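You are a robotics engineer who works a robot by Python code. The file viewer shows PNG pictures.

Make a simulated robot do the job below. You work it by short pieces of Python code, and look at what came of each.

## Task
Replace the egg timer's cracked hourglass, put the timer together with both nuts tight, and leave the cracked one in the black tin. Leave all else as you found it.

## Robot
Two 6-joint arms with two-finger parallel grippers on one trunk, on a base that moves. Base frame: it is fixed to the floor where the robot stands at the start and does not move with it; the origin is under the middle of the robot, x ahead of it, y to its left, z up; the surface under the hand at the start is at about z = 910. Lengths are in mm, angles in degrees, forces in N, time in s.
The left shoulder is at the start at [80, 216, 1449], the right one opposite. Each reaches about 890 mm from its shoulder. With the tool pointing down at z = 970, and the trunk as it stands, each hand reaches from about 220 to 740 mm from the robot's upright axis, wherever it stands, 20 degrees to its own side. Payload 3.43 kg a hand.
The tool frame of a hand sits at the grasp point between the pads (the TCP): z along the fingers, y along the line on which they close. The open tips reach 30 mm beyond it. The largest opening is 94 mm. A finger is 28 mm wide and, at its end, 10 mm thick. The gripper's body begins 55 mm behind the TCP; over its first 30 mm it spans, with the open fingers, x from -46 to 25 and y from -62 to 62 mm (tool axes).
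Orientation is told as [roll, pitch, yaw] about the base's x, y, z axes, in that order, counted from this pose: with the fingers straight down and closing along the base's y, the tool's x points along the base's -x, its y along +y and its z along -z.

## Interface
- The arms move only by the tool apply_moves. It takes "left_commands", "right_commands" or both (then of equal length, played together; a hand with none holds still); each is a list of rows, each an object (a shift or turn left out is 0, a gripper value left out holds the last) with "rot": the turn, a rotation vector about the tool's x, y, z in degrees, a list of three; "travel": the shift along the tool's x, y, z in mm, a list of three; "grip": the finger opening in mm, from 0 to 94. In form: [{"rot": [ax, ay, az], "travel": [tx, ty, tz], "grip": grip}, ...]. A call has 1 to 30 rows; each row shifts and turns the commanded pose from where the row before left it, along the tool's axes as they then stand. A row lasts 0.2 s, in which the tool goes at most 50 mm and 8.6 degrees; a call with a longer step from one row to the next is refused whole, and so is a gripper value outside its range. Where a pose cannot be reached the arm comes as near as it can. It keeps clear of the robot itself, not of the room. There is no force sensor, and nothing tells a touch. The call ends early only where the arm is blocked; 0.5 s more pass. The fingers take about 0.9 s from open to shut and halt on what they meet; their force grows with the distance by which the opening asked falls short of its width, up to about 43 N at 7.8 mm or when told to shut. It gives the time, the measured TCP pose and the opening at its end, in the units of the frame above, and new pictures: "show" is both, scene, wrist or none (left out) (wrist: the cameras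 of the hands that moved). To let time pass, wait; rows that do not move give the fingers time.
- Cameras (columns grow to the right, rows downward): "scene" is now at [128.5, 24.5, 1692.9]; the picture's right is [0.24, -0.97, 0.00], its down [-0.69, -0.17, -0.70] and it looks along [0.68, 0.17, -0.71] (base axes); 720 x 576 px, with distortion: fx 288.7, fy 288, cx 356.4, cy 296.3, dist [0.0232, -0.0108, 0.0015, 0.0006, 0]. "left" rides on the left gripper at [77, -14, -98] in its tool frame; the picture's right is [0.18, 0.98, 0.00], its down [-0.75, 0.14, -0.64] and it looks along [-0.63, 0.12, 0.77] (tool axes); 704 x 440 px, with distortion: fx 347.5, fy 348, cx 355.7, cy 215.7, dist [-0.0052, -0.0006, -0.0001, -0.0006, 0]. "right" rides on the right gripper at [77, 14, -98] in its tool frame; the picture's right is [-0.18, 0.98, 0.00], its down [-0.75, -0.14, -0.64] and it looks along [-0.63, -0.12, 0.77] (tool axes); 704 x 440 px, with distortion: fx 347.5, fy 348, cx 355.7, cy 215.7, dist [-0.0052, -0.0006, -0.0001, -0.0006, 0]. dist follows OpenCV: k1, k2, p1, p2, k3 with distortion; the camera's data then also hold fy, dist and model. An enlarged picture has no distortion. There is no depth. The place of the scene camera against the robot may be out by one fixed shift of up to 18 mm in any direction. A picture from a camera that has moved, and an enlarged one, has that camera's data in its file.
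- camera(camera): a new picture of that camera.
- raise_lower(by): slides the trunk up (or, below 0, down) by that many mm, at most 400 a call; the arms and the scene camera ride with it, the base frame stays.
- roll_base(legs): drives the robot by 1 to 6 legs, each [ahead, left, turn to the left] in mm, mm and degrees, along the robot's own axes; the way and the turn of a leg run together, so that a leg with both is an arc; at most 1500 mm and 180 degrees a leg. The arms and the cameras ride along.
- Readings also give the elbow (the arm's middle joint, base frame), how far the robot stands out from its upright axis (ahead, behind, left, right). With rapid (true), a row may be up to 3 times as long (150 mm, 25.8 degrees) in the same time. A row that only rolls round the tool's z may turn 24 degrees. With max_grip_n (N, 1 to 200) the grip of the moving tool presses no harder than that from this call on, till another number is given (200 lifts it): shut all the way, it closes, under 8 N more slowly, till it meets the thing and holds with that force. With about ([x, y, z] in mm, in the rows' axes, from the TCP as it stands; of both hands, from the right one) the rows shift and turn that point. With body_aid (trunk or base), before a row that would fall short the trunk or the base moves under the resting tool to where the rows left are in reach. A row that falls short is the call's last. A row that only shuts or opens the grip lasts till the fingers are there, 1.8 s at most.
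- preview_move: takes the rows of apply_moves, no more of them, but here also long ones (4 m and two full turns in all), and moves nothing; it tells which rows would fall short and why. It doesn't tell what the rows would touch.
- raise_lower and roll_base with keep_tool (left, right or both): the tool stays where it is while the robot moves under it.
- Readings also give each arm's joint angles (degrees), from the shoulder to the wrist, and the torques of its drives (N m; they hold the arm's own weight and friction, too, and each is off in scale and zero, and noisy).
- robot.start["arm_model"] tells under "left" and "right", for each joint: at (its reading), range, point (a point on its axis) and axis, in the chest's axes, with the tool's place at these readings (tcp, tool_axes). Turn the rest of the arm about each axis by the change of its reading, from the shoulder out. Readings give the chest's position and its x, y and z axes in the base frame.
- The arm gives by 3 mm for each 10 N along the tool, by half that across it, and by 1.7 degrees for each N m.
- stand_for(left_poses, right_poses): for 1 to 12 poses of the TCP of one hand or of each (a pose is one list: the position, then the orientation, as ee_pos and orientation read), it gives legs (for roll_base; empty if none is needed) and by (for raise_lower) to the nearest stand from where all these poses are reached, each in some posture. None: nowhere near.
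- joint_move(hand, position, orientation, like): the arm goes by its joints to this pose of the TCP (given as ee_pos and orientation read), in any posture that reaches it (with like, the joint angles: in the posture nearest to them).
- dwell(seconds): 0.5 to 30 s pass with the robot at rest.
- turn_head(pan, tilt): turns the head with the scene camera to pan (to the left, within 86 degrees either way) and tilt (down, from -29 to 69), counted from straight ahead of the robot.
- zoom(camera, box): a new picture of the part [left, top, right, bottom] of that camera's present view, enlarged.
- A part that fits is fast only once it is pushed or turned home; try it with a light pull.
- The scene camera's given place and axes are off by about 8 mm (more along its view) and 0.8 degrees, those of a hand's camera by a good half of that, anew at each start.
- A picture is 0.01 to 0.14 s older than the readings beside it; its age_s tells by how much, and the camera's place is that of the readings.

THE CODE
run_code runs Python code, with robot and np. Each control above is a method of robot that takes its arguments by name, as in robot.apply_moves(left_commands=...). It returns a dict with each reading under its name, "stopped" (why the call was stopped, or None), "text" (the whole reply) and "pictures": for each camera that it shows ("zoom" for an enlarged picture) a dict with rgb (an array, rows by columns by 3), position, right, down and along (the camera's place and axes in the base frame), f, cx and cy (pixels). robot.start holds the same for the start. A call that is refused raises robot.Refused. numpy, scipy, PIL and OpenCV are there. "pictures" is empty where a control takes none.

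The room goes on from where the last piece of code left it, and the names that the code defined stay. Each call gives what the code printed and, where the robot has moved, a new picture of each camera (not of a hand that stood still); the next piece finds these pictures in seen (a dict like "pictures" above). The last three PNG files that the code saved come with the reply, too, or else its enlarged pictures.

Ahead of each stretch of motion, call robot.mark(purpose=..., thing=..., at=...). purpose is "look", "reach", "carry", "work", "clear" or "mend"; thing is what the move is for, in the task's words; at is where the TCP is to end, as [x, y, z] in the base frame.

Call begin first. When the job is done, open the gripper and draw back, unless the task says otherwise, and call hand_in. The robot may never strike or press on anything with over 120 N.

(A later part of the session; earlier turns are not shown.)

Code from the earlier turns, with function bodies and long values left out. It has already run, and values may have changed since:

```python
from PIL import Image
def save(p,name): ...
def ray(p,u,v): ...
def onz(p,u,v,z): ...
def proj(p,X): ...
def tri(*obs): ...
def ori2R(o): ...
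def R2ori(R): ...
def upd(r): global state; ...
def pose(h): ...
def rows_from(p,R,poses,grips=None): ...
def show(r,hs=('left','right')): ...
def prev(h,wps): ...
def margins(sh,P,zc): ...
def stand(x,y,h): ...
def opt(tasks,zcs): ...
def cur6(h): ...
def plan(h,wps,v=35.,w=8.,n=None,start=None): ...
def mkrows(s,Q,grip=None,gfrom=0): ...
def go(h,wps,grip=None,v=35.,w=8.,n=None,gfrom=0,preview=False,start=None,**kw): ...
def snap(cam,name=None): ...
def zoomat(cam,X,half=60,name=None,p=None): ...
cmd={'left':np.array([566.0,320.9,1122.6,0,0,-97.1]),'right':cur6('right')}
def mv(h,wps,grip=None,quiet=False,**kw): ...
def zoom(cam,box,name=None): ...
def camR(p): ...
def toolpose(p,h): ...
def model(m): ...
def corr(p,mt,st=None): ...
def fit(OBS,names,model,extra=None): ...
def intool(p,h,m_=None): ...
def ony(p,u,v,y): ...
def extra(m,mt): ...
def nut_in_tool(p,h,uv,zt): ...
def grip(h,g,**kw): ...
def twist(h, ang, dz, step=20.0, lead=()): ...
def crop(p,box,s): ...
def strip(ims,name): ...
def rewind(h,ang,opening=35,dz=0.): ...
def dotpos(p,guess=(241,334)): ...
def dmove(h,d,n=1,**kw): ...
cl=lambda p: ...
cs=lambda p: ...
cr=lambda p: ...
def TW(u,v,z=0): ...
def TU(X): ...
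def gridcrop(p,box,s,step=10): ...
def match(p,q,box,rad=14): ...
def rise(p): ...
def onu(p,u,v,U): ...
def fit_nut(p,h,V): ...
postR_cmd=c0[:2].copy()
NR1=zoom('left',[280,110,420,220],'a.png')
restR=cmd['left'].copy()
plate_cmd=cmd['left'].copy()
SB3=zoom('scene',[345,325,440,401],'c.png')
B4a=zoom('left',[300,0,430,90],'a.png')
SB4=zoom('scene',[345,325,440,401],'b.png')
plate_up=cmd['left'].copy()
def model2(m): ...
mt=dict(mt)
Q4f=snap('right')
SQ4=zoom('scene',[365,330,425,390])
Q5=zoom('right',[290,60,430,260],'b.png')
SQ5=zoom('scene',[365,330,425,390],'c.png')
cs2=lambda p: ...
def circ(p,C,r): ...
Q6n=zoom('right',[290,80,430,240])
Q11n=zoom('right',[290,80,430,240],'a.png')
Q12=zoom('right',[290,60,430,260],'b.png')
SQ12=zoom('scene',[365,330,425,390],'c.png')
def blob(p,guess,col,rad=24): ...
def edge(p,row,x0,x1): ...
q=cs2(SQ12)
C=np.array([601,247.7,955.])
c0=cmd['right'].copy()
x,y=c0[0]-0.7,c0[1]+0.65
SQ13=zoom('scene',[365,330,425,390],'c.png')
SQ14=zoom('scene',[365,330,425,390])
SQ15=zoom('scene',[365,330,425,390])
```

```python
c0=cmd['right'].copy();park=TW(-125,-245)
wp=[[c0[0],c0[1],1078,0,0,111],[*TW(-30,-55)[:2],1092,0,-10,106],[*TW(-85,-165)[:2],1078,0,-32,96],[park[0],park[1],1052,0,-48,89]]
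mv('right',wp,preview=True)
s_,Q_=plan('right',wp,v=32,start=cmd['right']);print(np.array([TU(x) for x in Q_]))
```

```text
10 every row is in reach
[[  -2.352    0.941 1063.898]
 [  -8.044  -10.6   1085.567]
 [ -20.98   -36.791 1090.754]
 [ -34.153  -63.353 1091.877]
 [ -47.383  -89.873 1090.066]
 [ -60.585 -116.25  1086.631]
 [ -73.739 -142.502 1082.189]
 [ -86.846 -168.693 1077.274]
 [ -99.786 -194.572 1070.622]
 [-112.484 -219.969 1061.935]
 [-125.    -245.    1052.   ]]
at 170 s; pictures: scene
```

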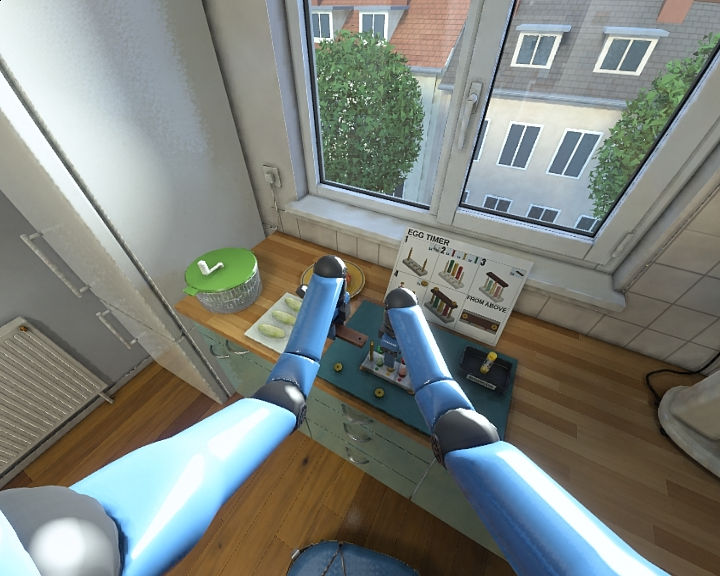

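```python
wp[-1][2]=1030;wp[-2][2]=1072
robot.mark(purpose='clear',thing='spare hourglass',at=[float(park[0]),float(park[1]),1030])
mv('right',wp,v=30,grip=94,gfrom=4)
V0=snap('right');V0z=zoomat('right',TW(0,0,1000),95,'a.png');SB6=zoom('scene',[350,325,440,397],'c.png')
```

```text
t 173.3 stopped None
right [574.0, -25.6, 1032.2] [0.2, -47.9, 88.9] grip 93.8 
  q [16.7, -13.3, 0.0, 114.6, 44.4, -82.8, -67.6] 
  tq [-0.9, 2.81, 0.62, 8.07, 0.76, 0.67, -0.11]
chest [124.0, -142.7, 1505.2]
  meas-cmd [-0.596 -0.194  2.2    0.2    0.1   -0.1  ]
at 173 s; pictures: scene, right, a.png, c.png
```

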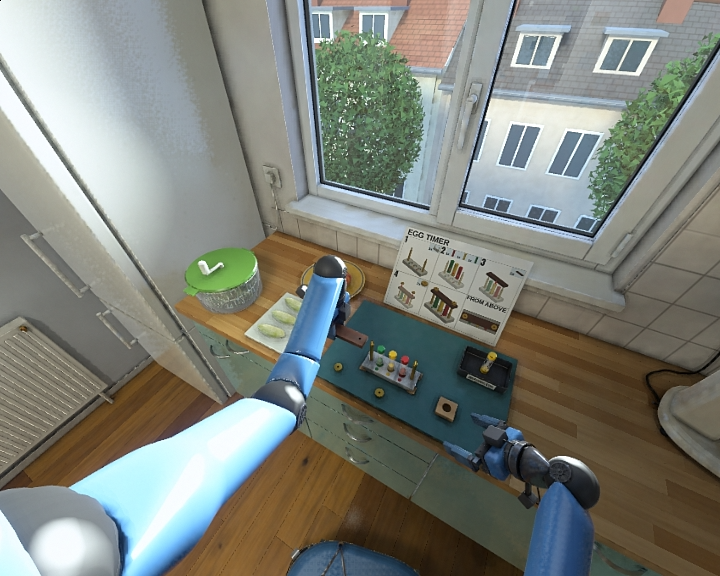

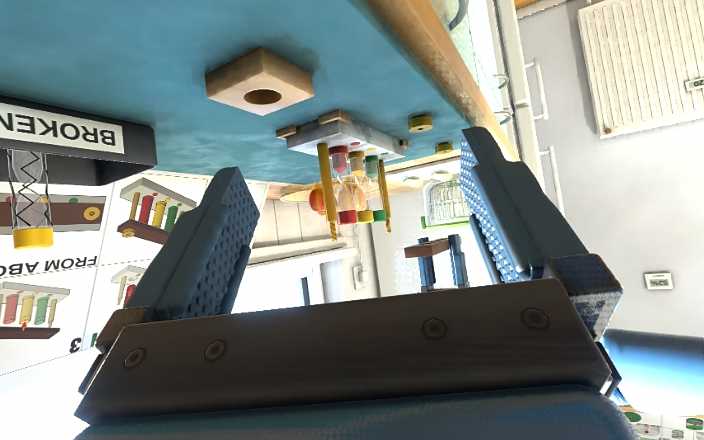

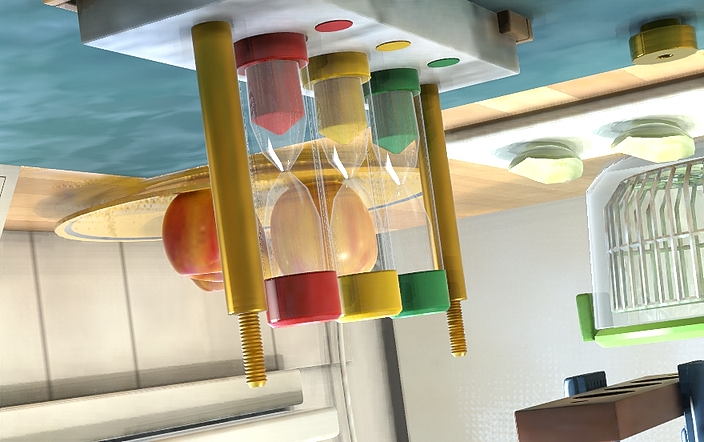

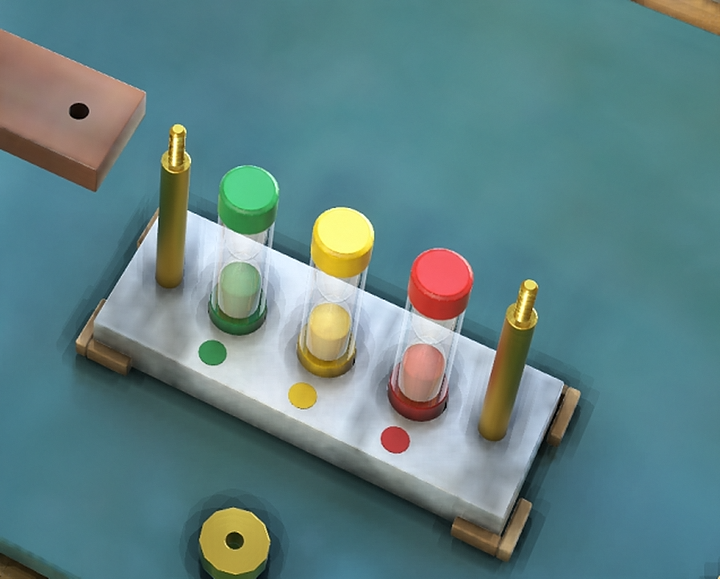

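```python
def side(X,half=58,name=None):
    z=zoomat('right',X,half)
    if name: Image.fromarray(z['rgb']).rotate(180).save(name)
    return z
Vn=side([524,216,930],58,'a.png')
robot.mark(purpose='carry',thing='top bar of the egg timer',at=[float(x) for x in plate_cmd[:3]])
pu=plate_up
mv('left',[[pu[0]-14,pu[1]+22,1086,0,0,-69],[pu[0]-1,pu[1]+1.5,1077,0,0,-69],[pu[0],pu[1],pu[2],0,0,-69]],v=25)
B5a=zoom('left',[300,0,430,90]);SB7=zoom('scene',[345,325,440,401]);V1=side(TW(0,0,1030),58,'b.png')
o=Image.new('RGB',(1440,1020))
for i,p in enumerate((B4a,B5a)): o.paste(Image.fromarray(p['rgb']),(720*i,0))
for i,p in enumerate((SB4,SB7)): o.paste(Image.fromarray(p['rgb']),(720*i,441))
o.save('c.png')
```

```text
t 175.2 stopped None
left [596.1, 261.7, 1069.4] [-0.1, 0.1, -68.6] grip 37.4 
  q [-17.5, 37.4, 0.0, 65.4, -0.1, -103.1, -87.4] 
  tq [1.28, 14.74, -0.6, 7.24, 0.2, -0.03, -0.03]
chest [124.0, -142.8, 1505.2]
  meas-cmd [-1.229 -0.212  0.4   -0.1    0.1    0.4  ]
at 175 s; pictures: scene, left, a.png, b.png, c.png
```

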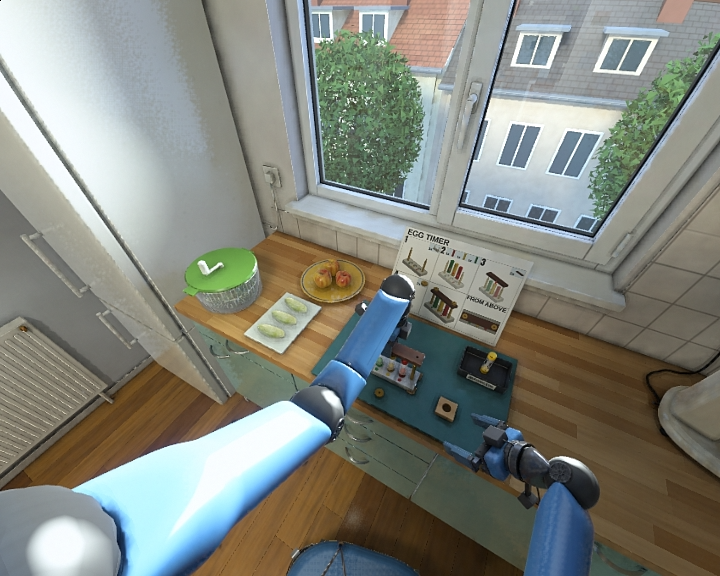

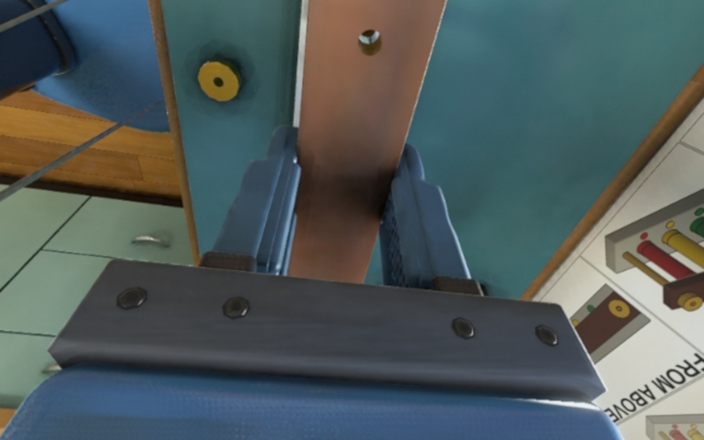

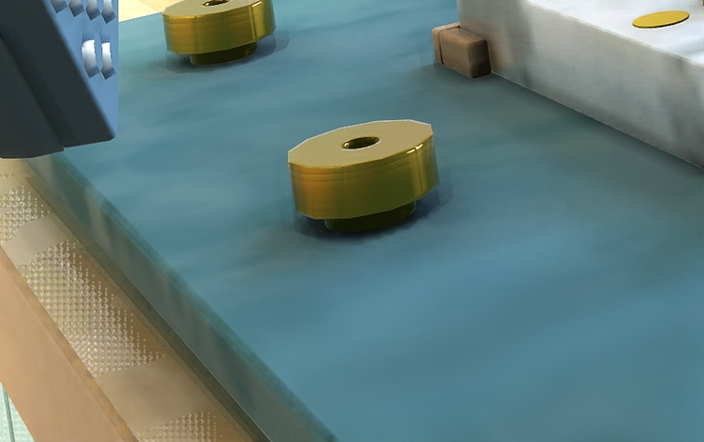

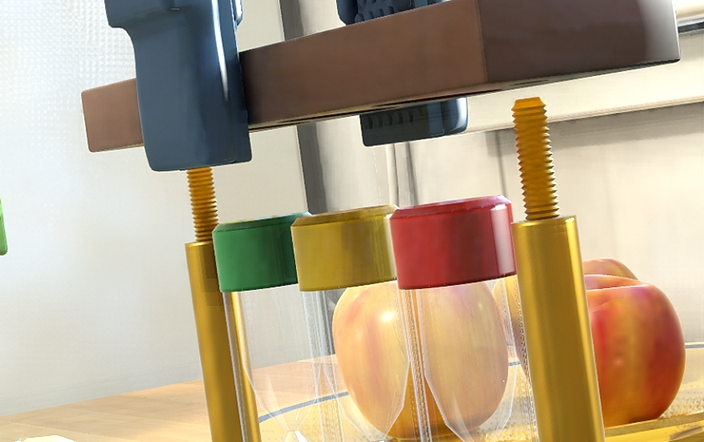

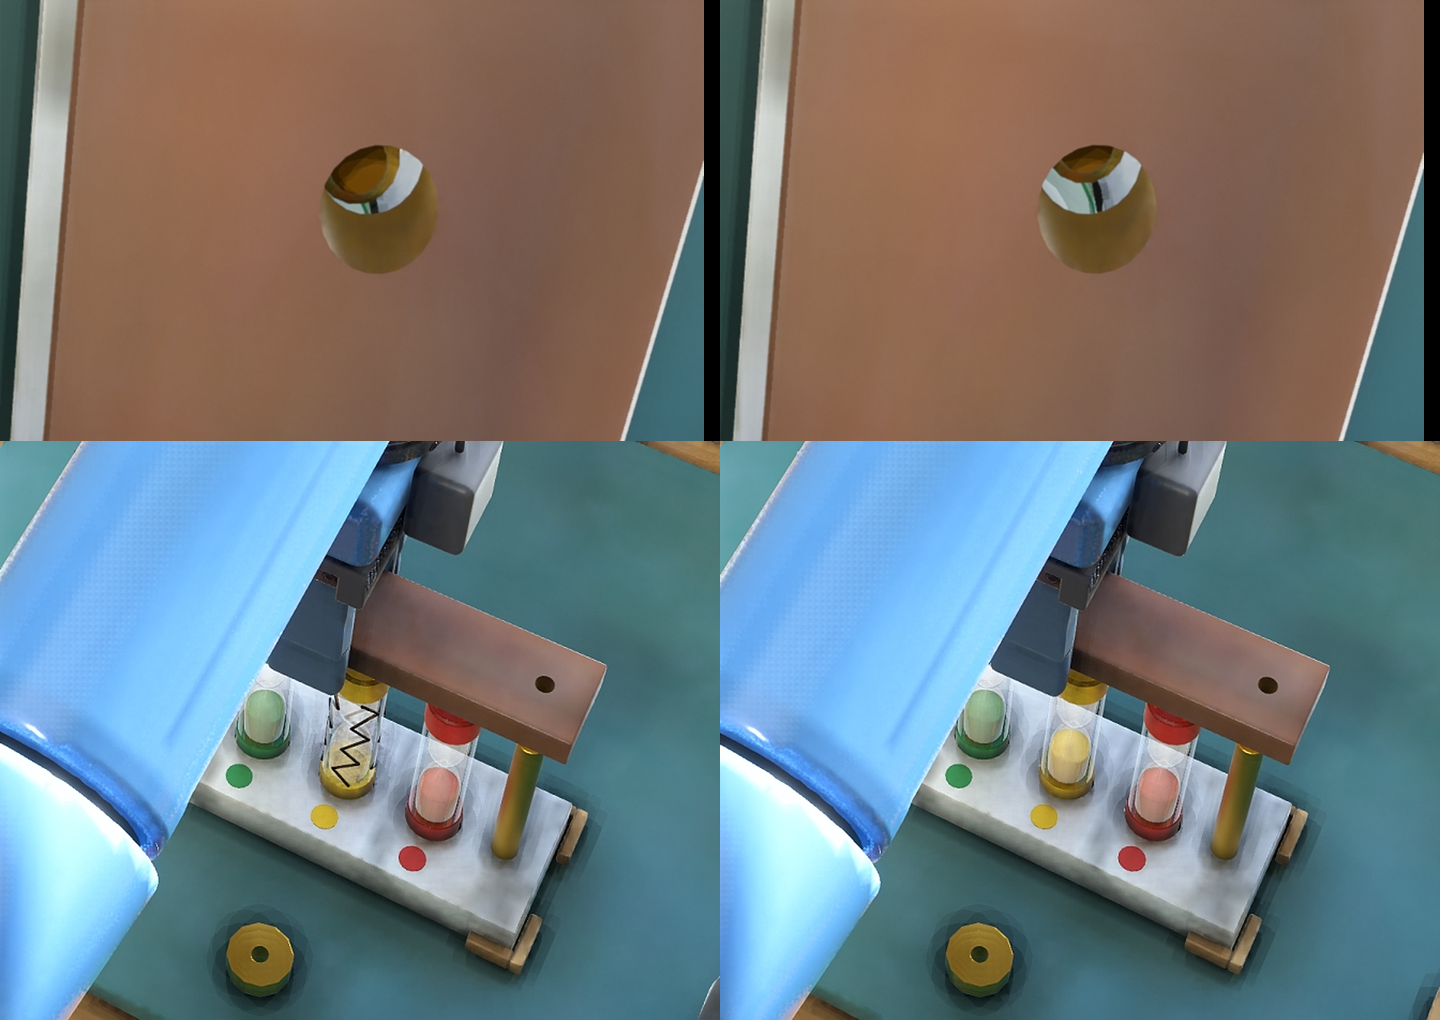

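```python
q=intool(B5a,'left',mt['left'])
print('hole',onz(q,377,209,10.9))
for n,uv,z in [('gripped',(394,241),4.5),('+9',(371,206),13.5),('+23 old',(362,171),27.5),('now',(371,151),27.5)]: print(n,onz(q,*uv,z))
print('hole diam',np.linalg.norm(onz(q,319,209,10.9)-onz(q,437,209,10.9)))
def dark(p,g,rad=16):
    u,v=g;im=p['rgb'][v-rad:v+rad,u-rad:u+rad].astype(float).mean(2);yy,xx=np.mgrid[v-rad:v+rad,u-rad:u+rad]
    w=np.clip((np.median(im)-im-15)/25,0,1);return np.array([(w*xx).sum(),(w*yy).sum()])/w.sum()
for n,p,g,z in [('+9',SB3,(540,265),1045.2),('+23',SB4,(545,243),1059.2),('now',SB7,(548,244),1059.2)]:
    q=cs2(p);uv=dark(p,g);dot=onz(q,*blob(p,(412,417),'r',20),943.1);print(n,uv,TU(onz(q,*uv,z))[:2]-TU(dot)[:2])
q=cs2(SB6);dot=onz(q,*blob(SB6,(395,439),'r',20),943.1);print('post tip',TU(onz(q,528,285,1042.1))[:2]-TU(dot)[:2])
```

```text
hole [54.702 -0.035 10.9  ]
gripped [54.643  0.703  4.5  ]
+9 [54.216 -0.202 13.5  ]
+23 old [53.122 -0.028 27.5  ]
now [54.454  0.339 27.5  ]
hole diam 7.221489675386746
+9 [540.022 263.074] [ 22.586 -29.277]
+23 [544.522 242.981] [ 21.885 -29.08 ]
now [547.504 243.976] [ 22.123 -30.273]
post tip [ 21.236 -29.534]
at 175 s; pictures: none, as the robot has not moved
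```

```python
c0=cmd['left'].copy();d=TW(0.2,0.35)-TW(0,0)
mv('left',[[c0[0]+d[0],c0[1]+d[1],1066.5,0,0,-69],[c0[0]+d[0],c0[1]+d[1],1054,0,0,-69]],n=7)
B6a=zoom('left',[300,0,430,90],'a.png');V2=side(TW(0,0,1030),58,'b.png');SB8=zoom('scene',[345,325,440,401],'c.png')
```

```text
t 176.8 stopped None
left [597.1, 262.2, 1055.5] [-0.1, 0.1, -68.7] grip 37.4 
  q [-17.5, 37.3, 0.0, 63.1, 0.0, -100.7, -87.5] 
  tq [0.69, 14.82, -0.24, 7.38, 0.1, 0.05, -0.02]
chest [123.8, -143.0, 1505.2]
  meas-cmd [-0.29 -0.11  1.5  -0.1   0.1   0.3 ]
at 177 s; pictures: scene, left, a.png, b.png, c.png
```

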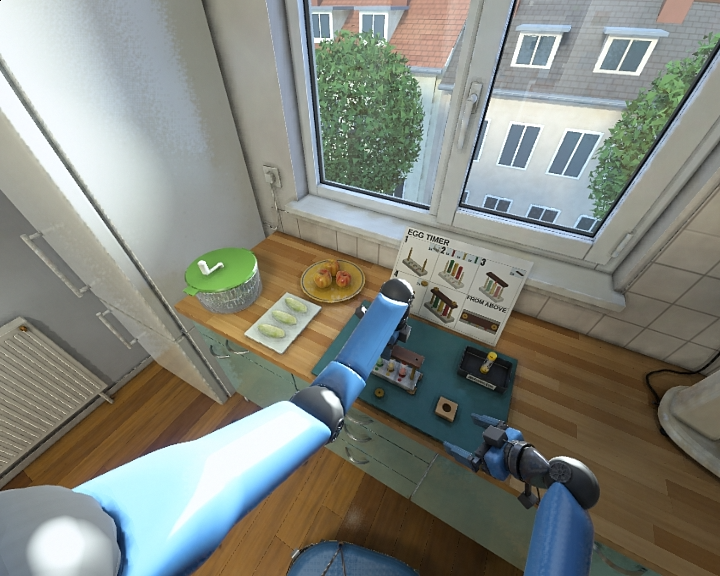

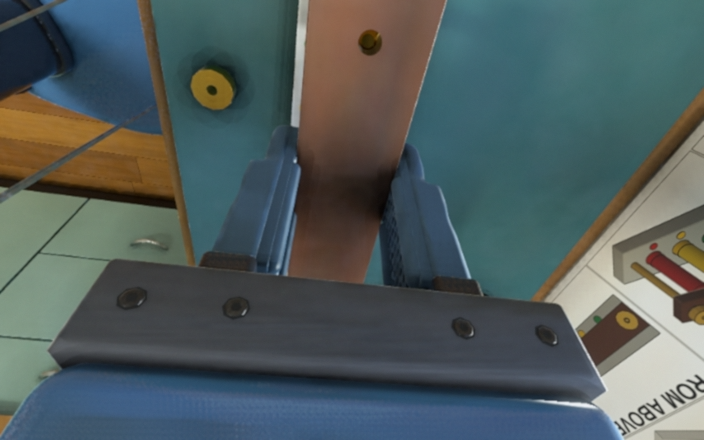

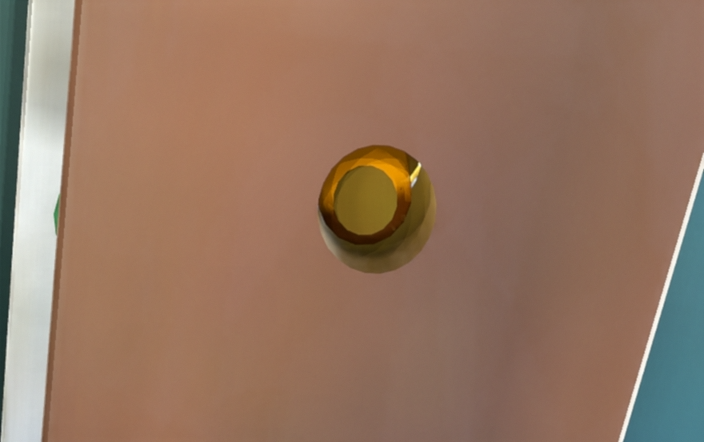

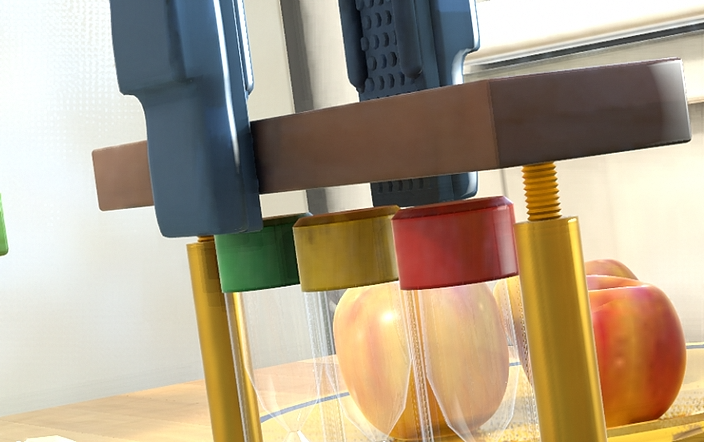

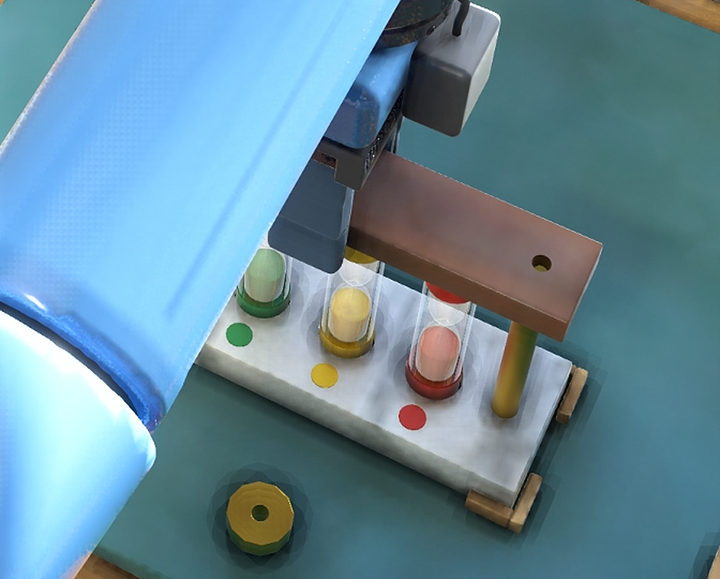

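```python
dmove('left',[0,0,-9.5],n=5)
B7a=zoom('left',[300,0,430,90],'a.png');V3=side(TW(0,0,1030),58,'b.png');SB9=zoom('scene',[345,325,440,401],'c.png')
```

```text
t 178.1 stopped None
left [596.2, 263.2, 1046.2] [0.0, 0.0, -68.7] grip 37.4 
  q [-17.5, 37.3, 0.0, 61.6, 0.0, -99.1, -87.5] 
  tq [0.32, 14.34, -0.63, 6.58, -0.09, 0.11, 0.12]
chest [123.6, -143.1, 1505.2]
  meas-cmd [-1.19  0.89  1.7   0.    0.    0.3 ]
at 178 s; pictures: scene, left, a.png, b.png, c.png
```

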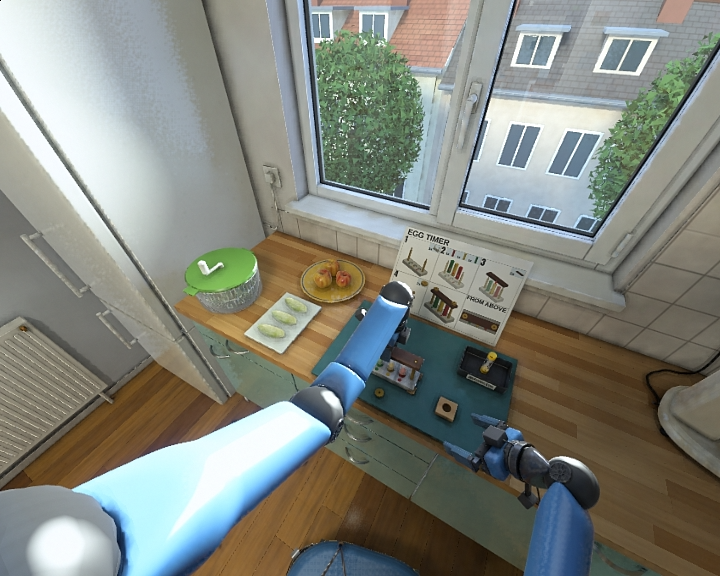

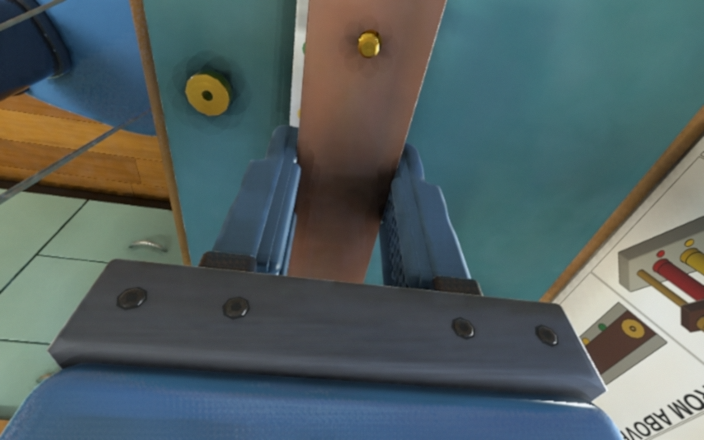

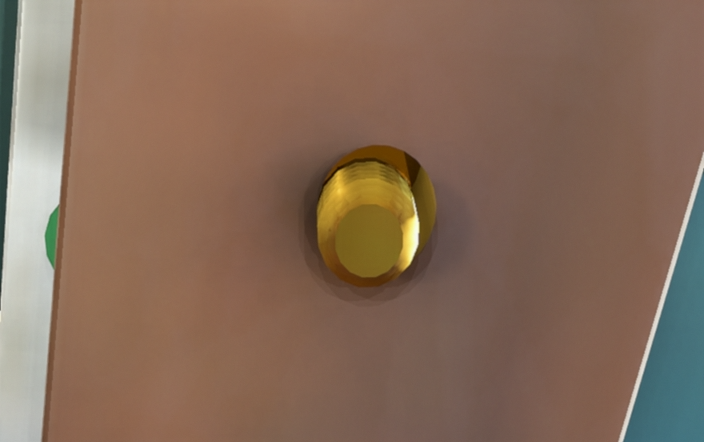

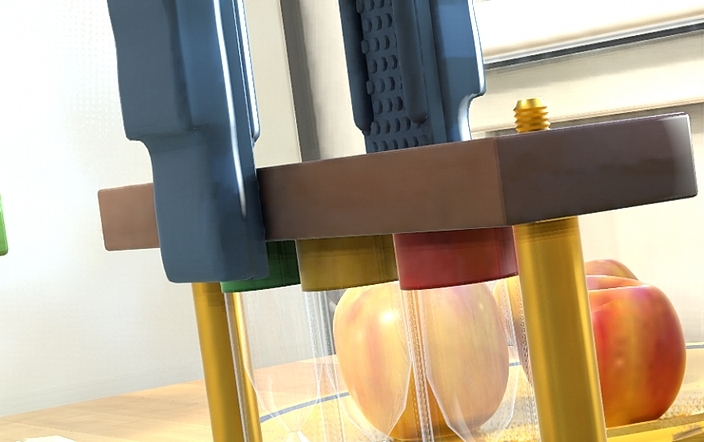

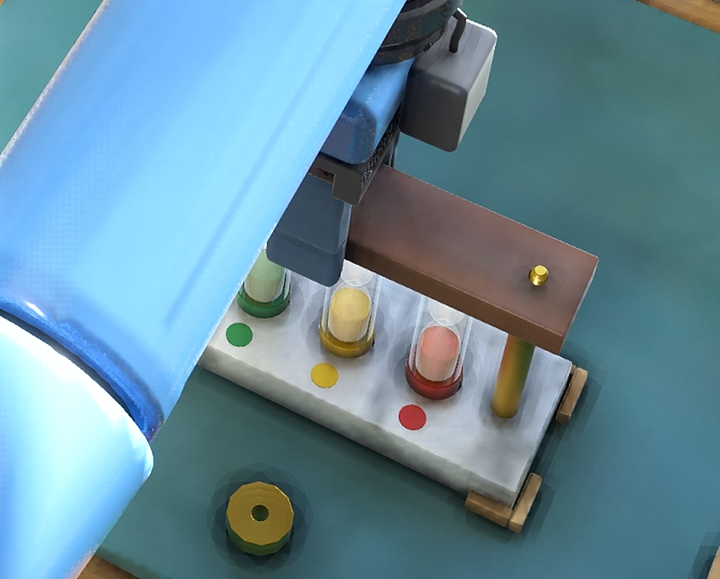

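```python
robot.mark(purpose='clear',thing='top bar of the egg timer',at=[597,262,1082])
r=upd(robot.apply_moves(left_commands=[{'travel':[0,0,-1.0]},{'grip':44.},{'grip':56.}]));cmd['left'][2]+=1.0
V4=side(TW(0,0,1030),58,'b.png')
c0=cmd['left'].copy()
robot.mark(purpose='reach',thing='right nut',at=[float(x) for x in restR[:3]])
mv('left',[[c0[0],c0[1],1078,0,0,-67],[568,244,1087,0,0,-42],[530,222,1058,0,0,-4],[restR[0],restR[1],1002,0,0,19],[restR[0],restR[1],975,0,0,21]],grip=40,gfrom=6)
N1=zoom('left',[280,80,420,190],'a.png')
```

```text
t 182.7 stopped None
left [523.1, 217.8, 975.6] [-0.1, 0.6, 21.6] grip 40.4 
  q [-19.6, 21.3, 0.0, 75.5, 0.2, -97.4, 5.0] 
  tq [0.17, 10.92, -0.33, 6.95, 0.11, -0.07, -0.03]
chest [124.1, -142.7, 1505.2]
  meas-cmd [-1.02   0.148  0.6   -0.1    0.6    0.6  ]
at 183 s; pictures: scene, left, b.png, a.png
```

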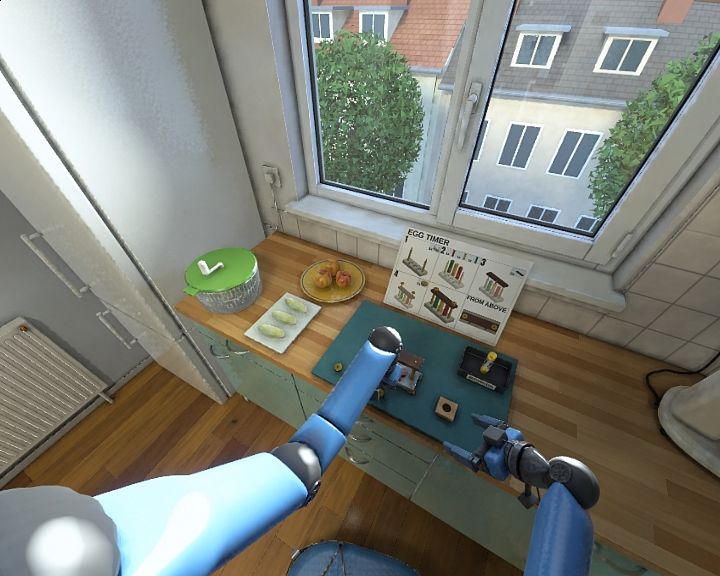

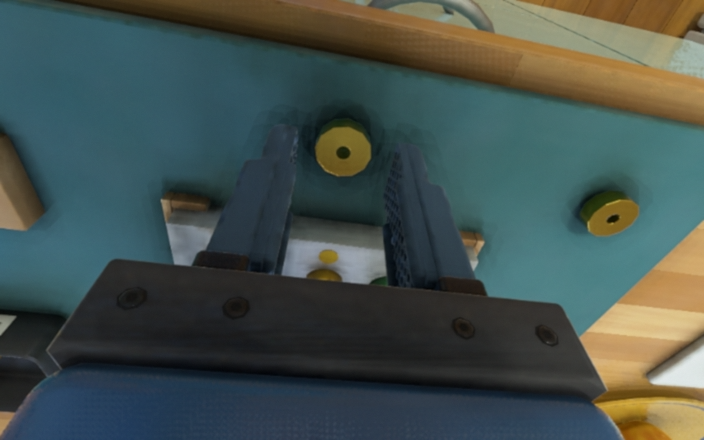

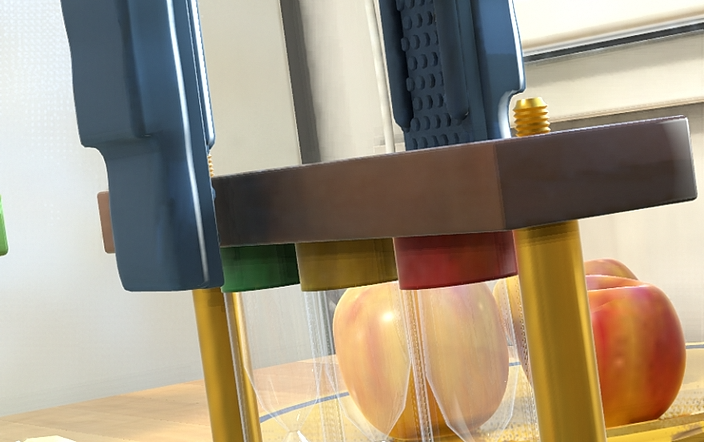

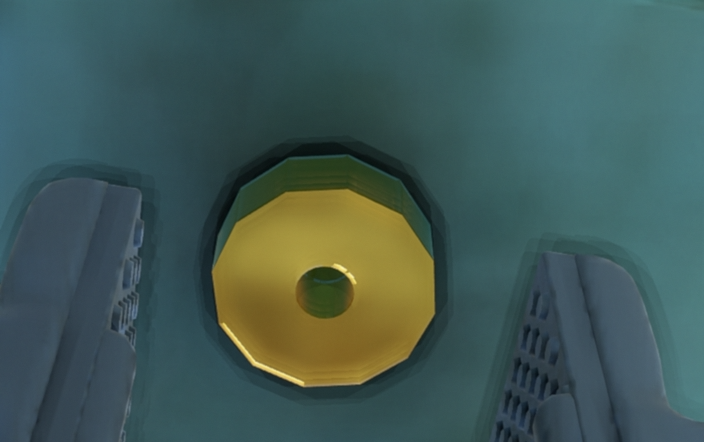

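```python
x,e=fit_nut(N1,'left',[(287,191),(348,189),(402,214),(434,260),(434,312),(408,357),(360,384),(304,386),(252,365),(218,323),(213,271),(237,222)]);print(x,e)
print(onz(intool(N1,'left',mt['left']),325,292,39.2),onz(intool(NR1,'left',mt['left']),322,274,18.2))
P=onz(intool(N1,'left',mt['left']),325,292,39.2)
Rc=ori2R(cmd['left'][3:]);c0=cmd['left'].copy();d=Rc@np.array([P[0],P[1],20.6])
mv('left',[[*(c0[:3]+d),0,0,21]],n=3)
N2=zoom('left',[280,110,420,220],'a.png')
grip('left',0,max_grip_n=20)
N3=zoom('left',[280,110,420,220],'b.png')
```

```text
[ 0.341 -0.304 39.263  2.391] 0.11791059901868174
[ 0.401 -0.293 39.2  ] [ 0.423 -0.278 18.2  ]
t 183.6 stopped None
left [523.2, 215.7, 954.7] [-0.1, 0.6, 21.5] grip 40.4 
  q [-19.7, 21.1, 0.0, 72.0, 0.2, -93.7, 4.9] 
  tq [0.38, 11.31, -0.48, 7.02, 0.06, -0.05, -0.01]
chest [124.0, -143.1, 1505.2]
  meas-cmd [-0.651 -1.534  0.3   -0.1    0.6    0.5  ]
t 185.2 stopped None
left [524.2, 216.3, 956.5] [0.1, 0.3, 21.6] grip 25.2 
  q [-19.8, 21.1, 0.0, 72.3, 0.0, -93.6, 4.9] 
  tq [0.62, 11.83, -0.23, 7.31, 0.05, -0.12, -0.01]
chest [123.9, -143.0, 1505.2]
at 185 s; pictures: scene, left, a.png, b.png
```

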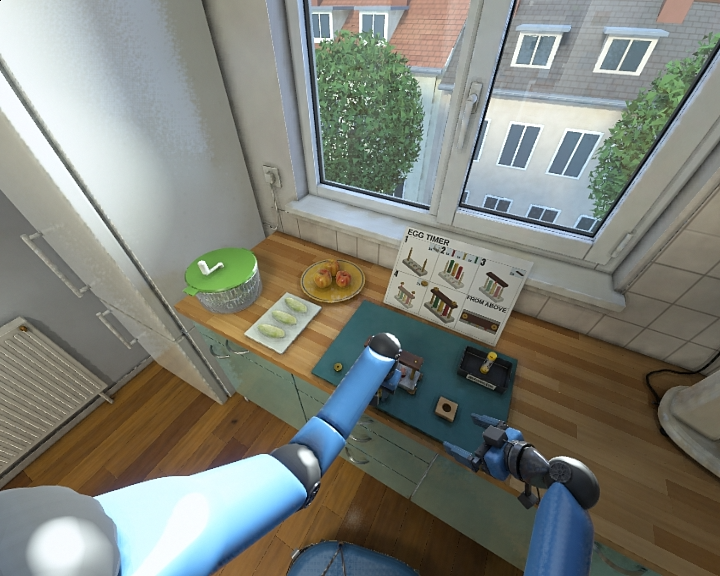

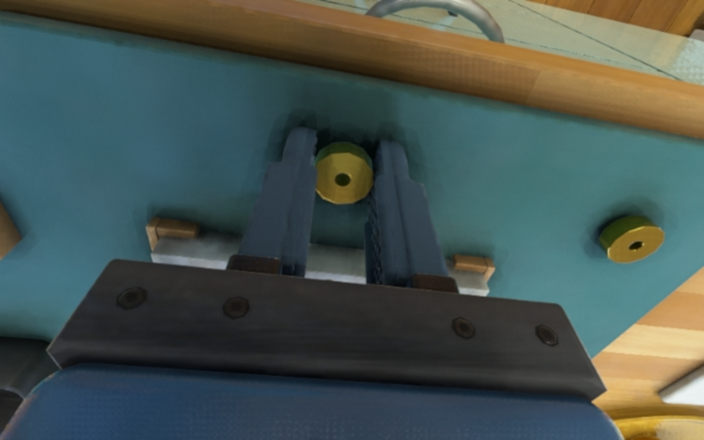

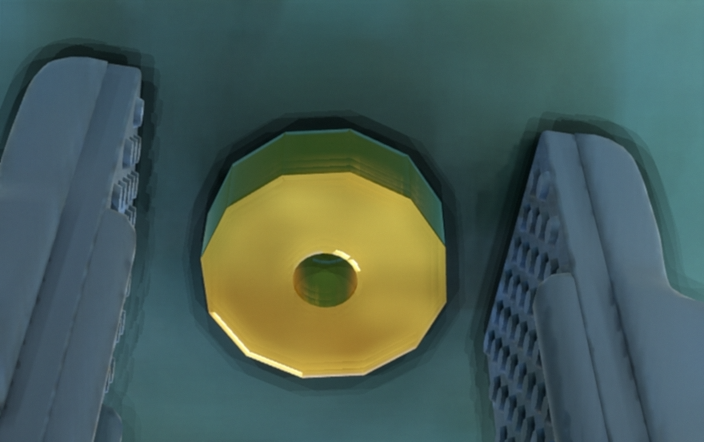

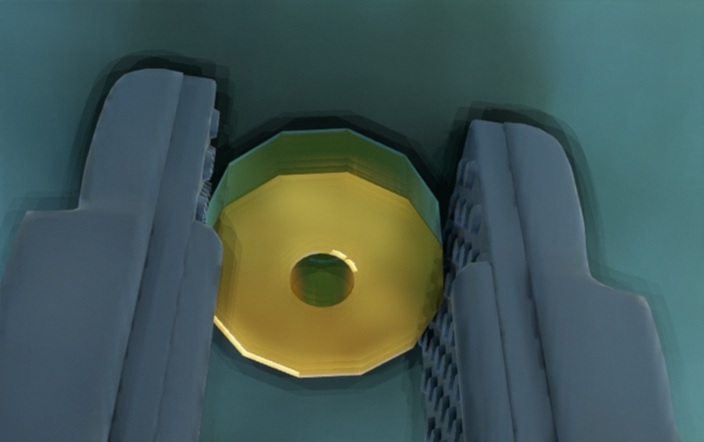

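```python
robot.mark(purpose='carry',thing='right nut',at=[625,185,1073])
c0=cmd['left'].copy()
wp=[[c0[0],c0[1],1000,0,0,26],[532,214,1058,0,0,62],[575,199,1090,0,0,115],[615,188,1092,0,0,160],[postR_cmd[0],postR_cmd[1],1085,0,0,177]]
mv('left',wp,w=8.3)
N4=zoom('left',[280,80,420,220],'a.png');V5=side(TW(0,-68,1048),58,'b.png');SN=zoom('scene',[400,345,440,377],'c.png')
```

```text
t 189.6 stopped None
left [627.4, 186.7, 1087.0] [0.1, -0.4, 177.6] grip 25.2 
  q [-25.5, 39.9, 0.0, 64.0, 0.0, -104.5, 166.7] 
  tq [1.2, 14.82, -0.79, 7.3, 0.08, 0.06, -0.1]
chest [124.2, -143.0, 1505.2]
  meas-cmd [ 2.056  0.984  2.     0.1   -0.4    0.6  ]
at 190 s; pictures: scene, left, a.png, b.png, c.png
```

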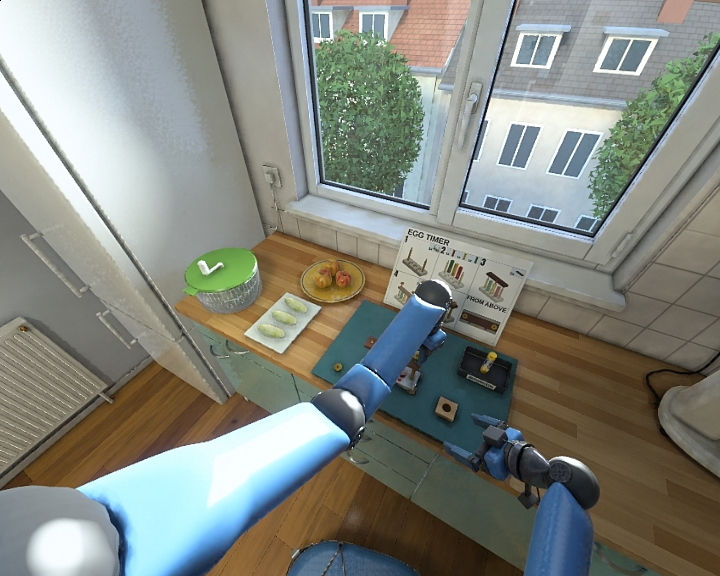

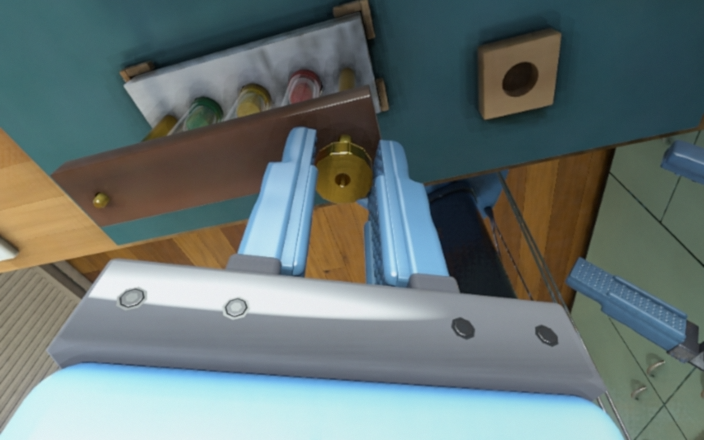

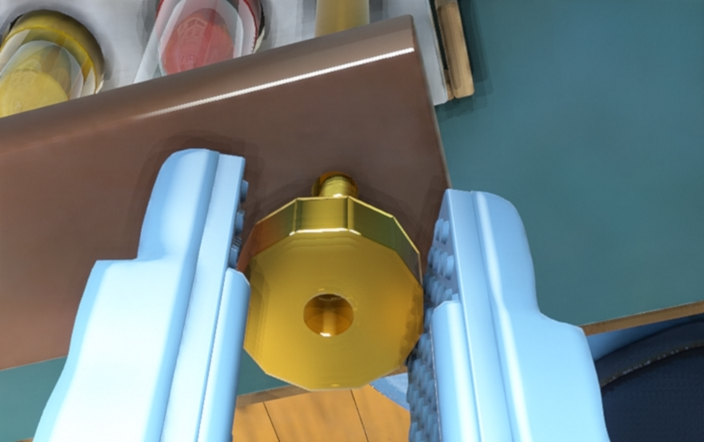

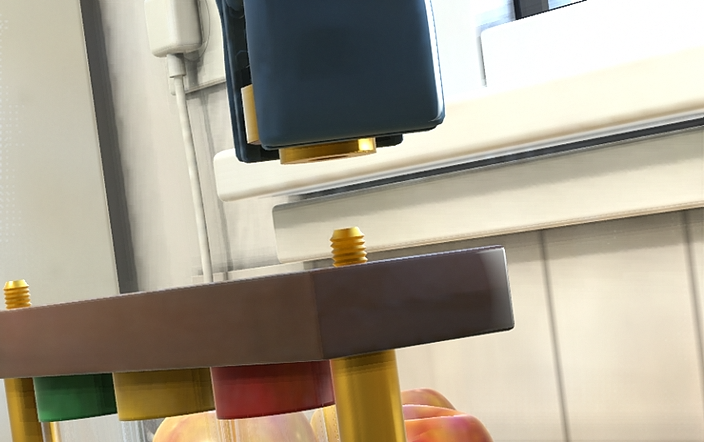

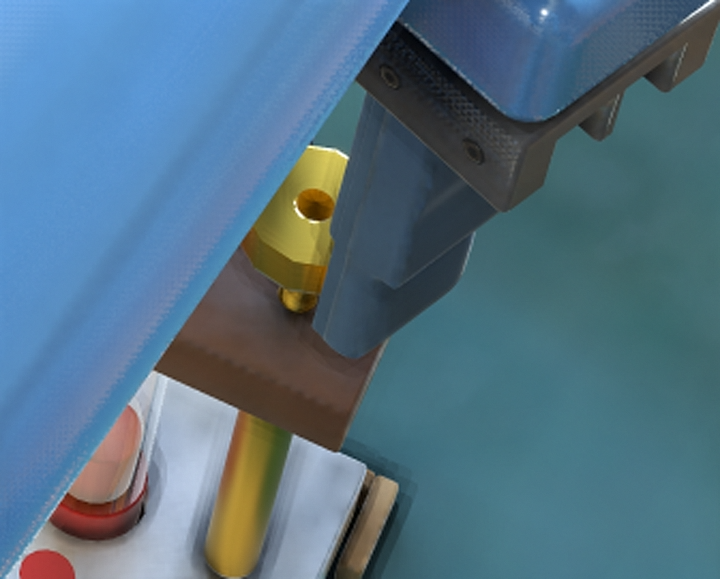

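```python
def unrot(p,u,v): H,W=p['rgb'].shape[:2];return W-1-u,H-1-v
def solve_offset(V,collar,tip,Nimg,post_uv,nut_uv,Xpost,Simg=None,s_nut=None,s_post=None):
    q=corr(V,mt['right']);o,d=ray(q,*unrot(V,*tip));dist=np.hypot(*(np.array(Xpost[:2])-o[:2]))
    def at(uv):
        o,d=ray(q,*unrot(V,*uv));return o+d*dist/np.hypot(d[0],d[1])
    a_,b_=at(collar),at(tip);n=np.array([d[1],-d[0]]);n/=np.linalg.norm(n)
    e1=(b_-a_)[:2]@n;gap=a_[2]-b_[2]
    qi=intool(Nimg,'left',mt['left']);N=onz(qi,*nut_uv,18.0);P=onz(qi,*post_uv,32+gap+4)
    R=ori2R(cmd['left'][3:]);ty=R[:2,1];e2=P[1]-N[1]
    print('side dir',n,e1,'gap',gap,'| hand dir',ty,e2,'nut',N,'post',P)
    x=np.linalg.solve(np.array([n,ty]),[e1,e2]);print('move',x);return x,gap
x,gap=solve_offset(V5,(328,157),(346,228),N4,(338,190),(329,315),[626,184])
q=cs2(SN);print('scene',onz(q,314,204,1042+gap+14)-onz(q,298,298,1038))
print(corr(V5,mt['right'])['position'])
a_,b_=[onz(corr(V5,mt['right']),0,0,0) for _ in (0,1)]
q=corr(V5,mt['right']);print([unrot(V5,*proj(q,[626,184,z])) for z in (1000,1022,1042,1055)])
```

```text
side dir [ 0.978 -0.207] 1.4384935898017006 gap 11.892690741923161 | hand dir [-0.052 -0.999] 0.4859143266346848 nut [-0.2 -0.1 18. ] post [ 2.329  0.386 47.893]
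move [ 1.352 -0.557]
scene [-0.69   1.33  29.893]
[ 553.575 -155.354 1037.775]
[(np.float64(380.99877235943995), np.float64(476.22130753748985)), (np.float64(364.05004382566455), np.float64(344.27297643647375)), (np.float64(348.5345709575802), np.float64(223.48275036688457)), (np.float64(338.3940894362722), np.float64(144.53761825087537))]
at 190 s; pictures: none, as the robot has not moved
```

```python
c0=cmd['left'].copy()
mv('left',[[c0[0]+1.3,c0[1]-0.55,1079,0,0,177],[c0[0]+1.3,c0[1]-0.55,1074.3,0,0,177]],n=4)
N5=zoom('left',[280,80,420,220],'a.png');V6=side(TW(0,-68,1048),58,'b.png');SN2=zoom('scene',[400,345,440,377],'c.png')
```

```text
t 190.8 stopped None
left [626.7, 185.7, 1075.6] [0.0, -0.6, 177.4] grip 25.2 
  q [-25.7, 39.8, 0.0, 62.3, 0.0, -102.6, 166.8] 
  tq [0.36, 14.77, -0.02, 7.54, 0.05, -0.01, 0.03]
chest [124.1, -142.9, 1505.2]
  meas-cmd [ 0.056  0.534  1.3    0.    -0.6    0.4  ]
at 191 s; pictures: scene, left, a.png, b.png, c.png
```

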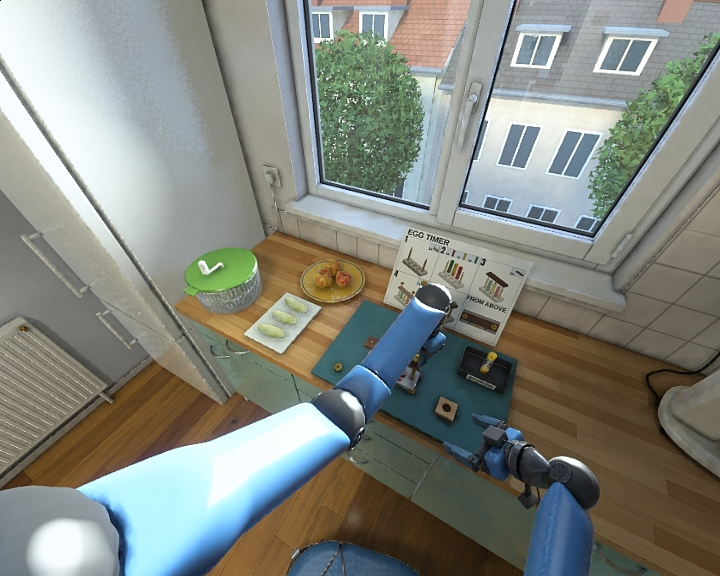

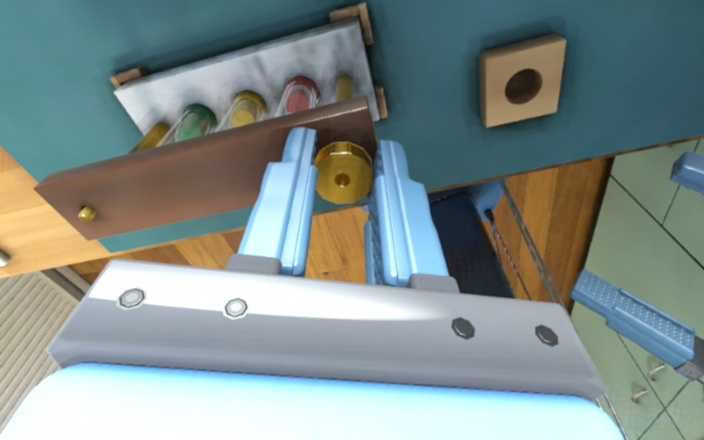

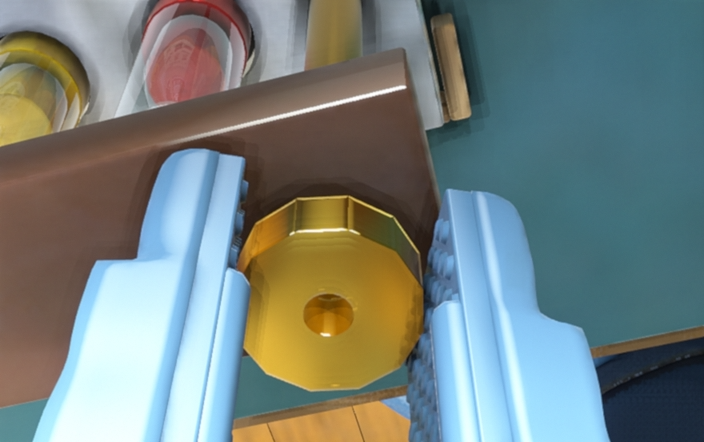

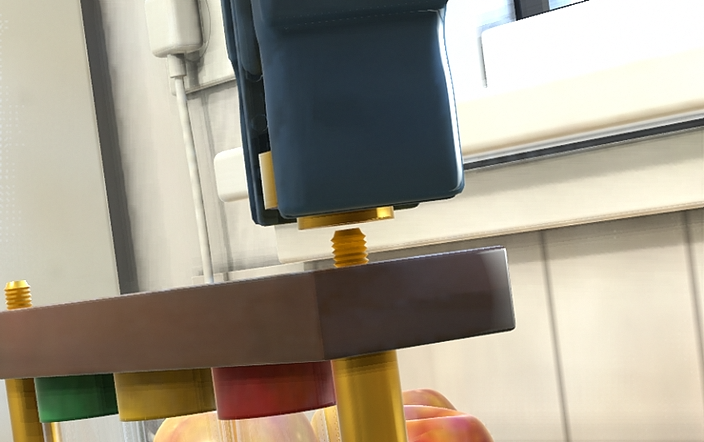

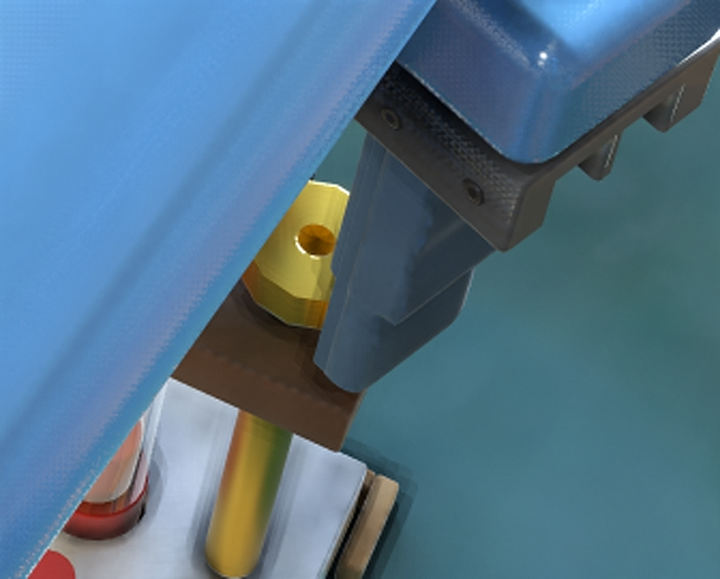

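```python
def onx(p,u,v,x):
    o,d=ray(p,u,v);return o+d*(x-o[0])/d[0]
def post_y(p,uv,x=0.): return onx(intool(p,'left',mt['left']),*uv,x)
print(post_y(N4,(342.5,15),1.2),post_y(N5,(333,45),-0.2),post_y(N5,(336,5),-0.2))
yy=post_y(N5,(333,45),-0.2)[1]+0.1
Rc=ori2R(cmd['left'][3:]);d=Rc@np.array([0,np.clip(yy*0.7,-0.6,0.6),3.8]);print(d)
robot.mark(purpose='work',thing='right nut',at=[626,185,1067])
dmove('left',d,n=3)
V7=side(TW(0,-68,1048),58,'b.png');N6=zoom('left',[280,110,420,220],'a.png')
```

```text
[  1.2     0.689 125.819] [ -0.2    -0.885 112.273] [ -0.2    -0.558 135.175]
[ 0.029  0.549 -3.8  ]
t 191.6 stopped None
left [627.2, 185.5, 1072.5] [0.0, -0.5, 177.4] grip 25.2 
  q [-25.6, 39.7, 0.0, 61.9, 0.1, -102.1, 166.7] 
  tq [2.34, 13.32, -0.31, 6.2, -0.12, -0.1, -0.07]
chest [123.7, -143.3, 1505.2]
  meas-cmd [ 0.527 -0.214  2.     0.    -0.5    0.4  ]
at 192 s; pictures: scene, b.png, a.png
```

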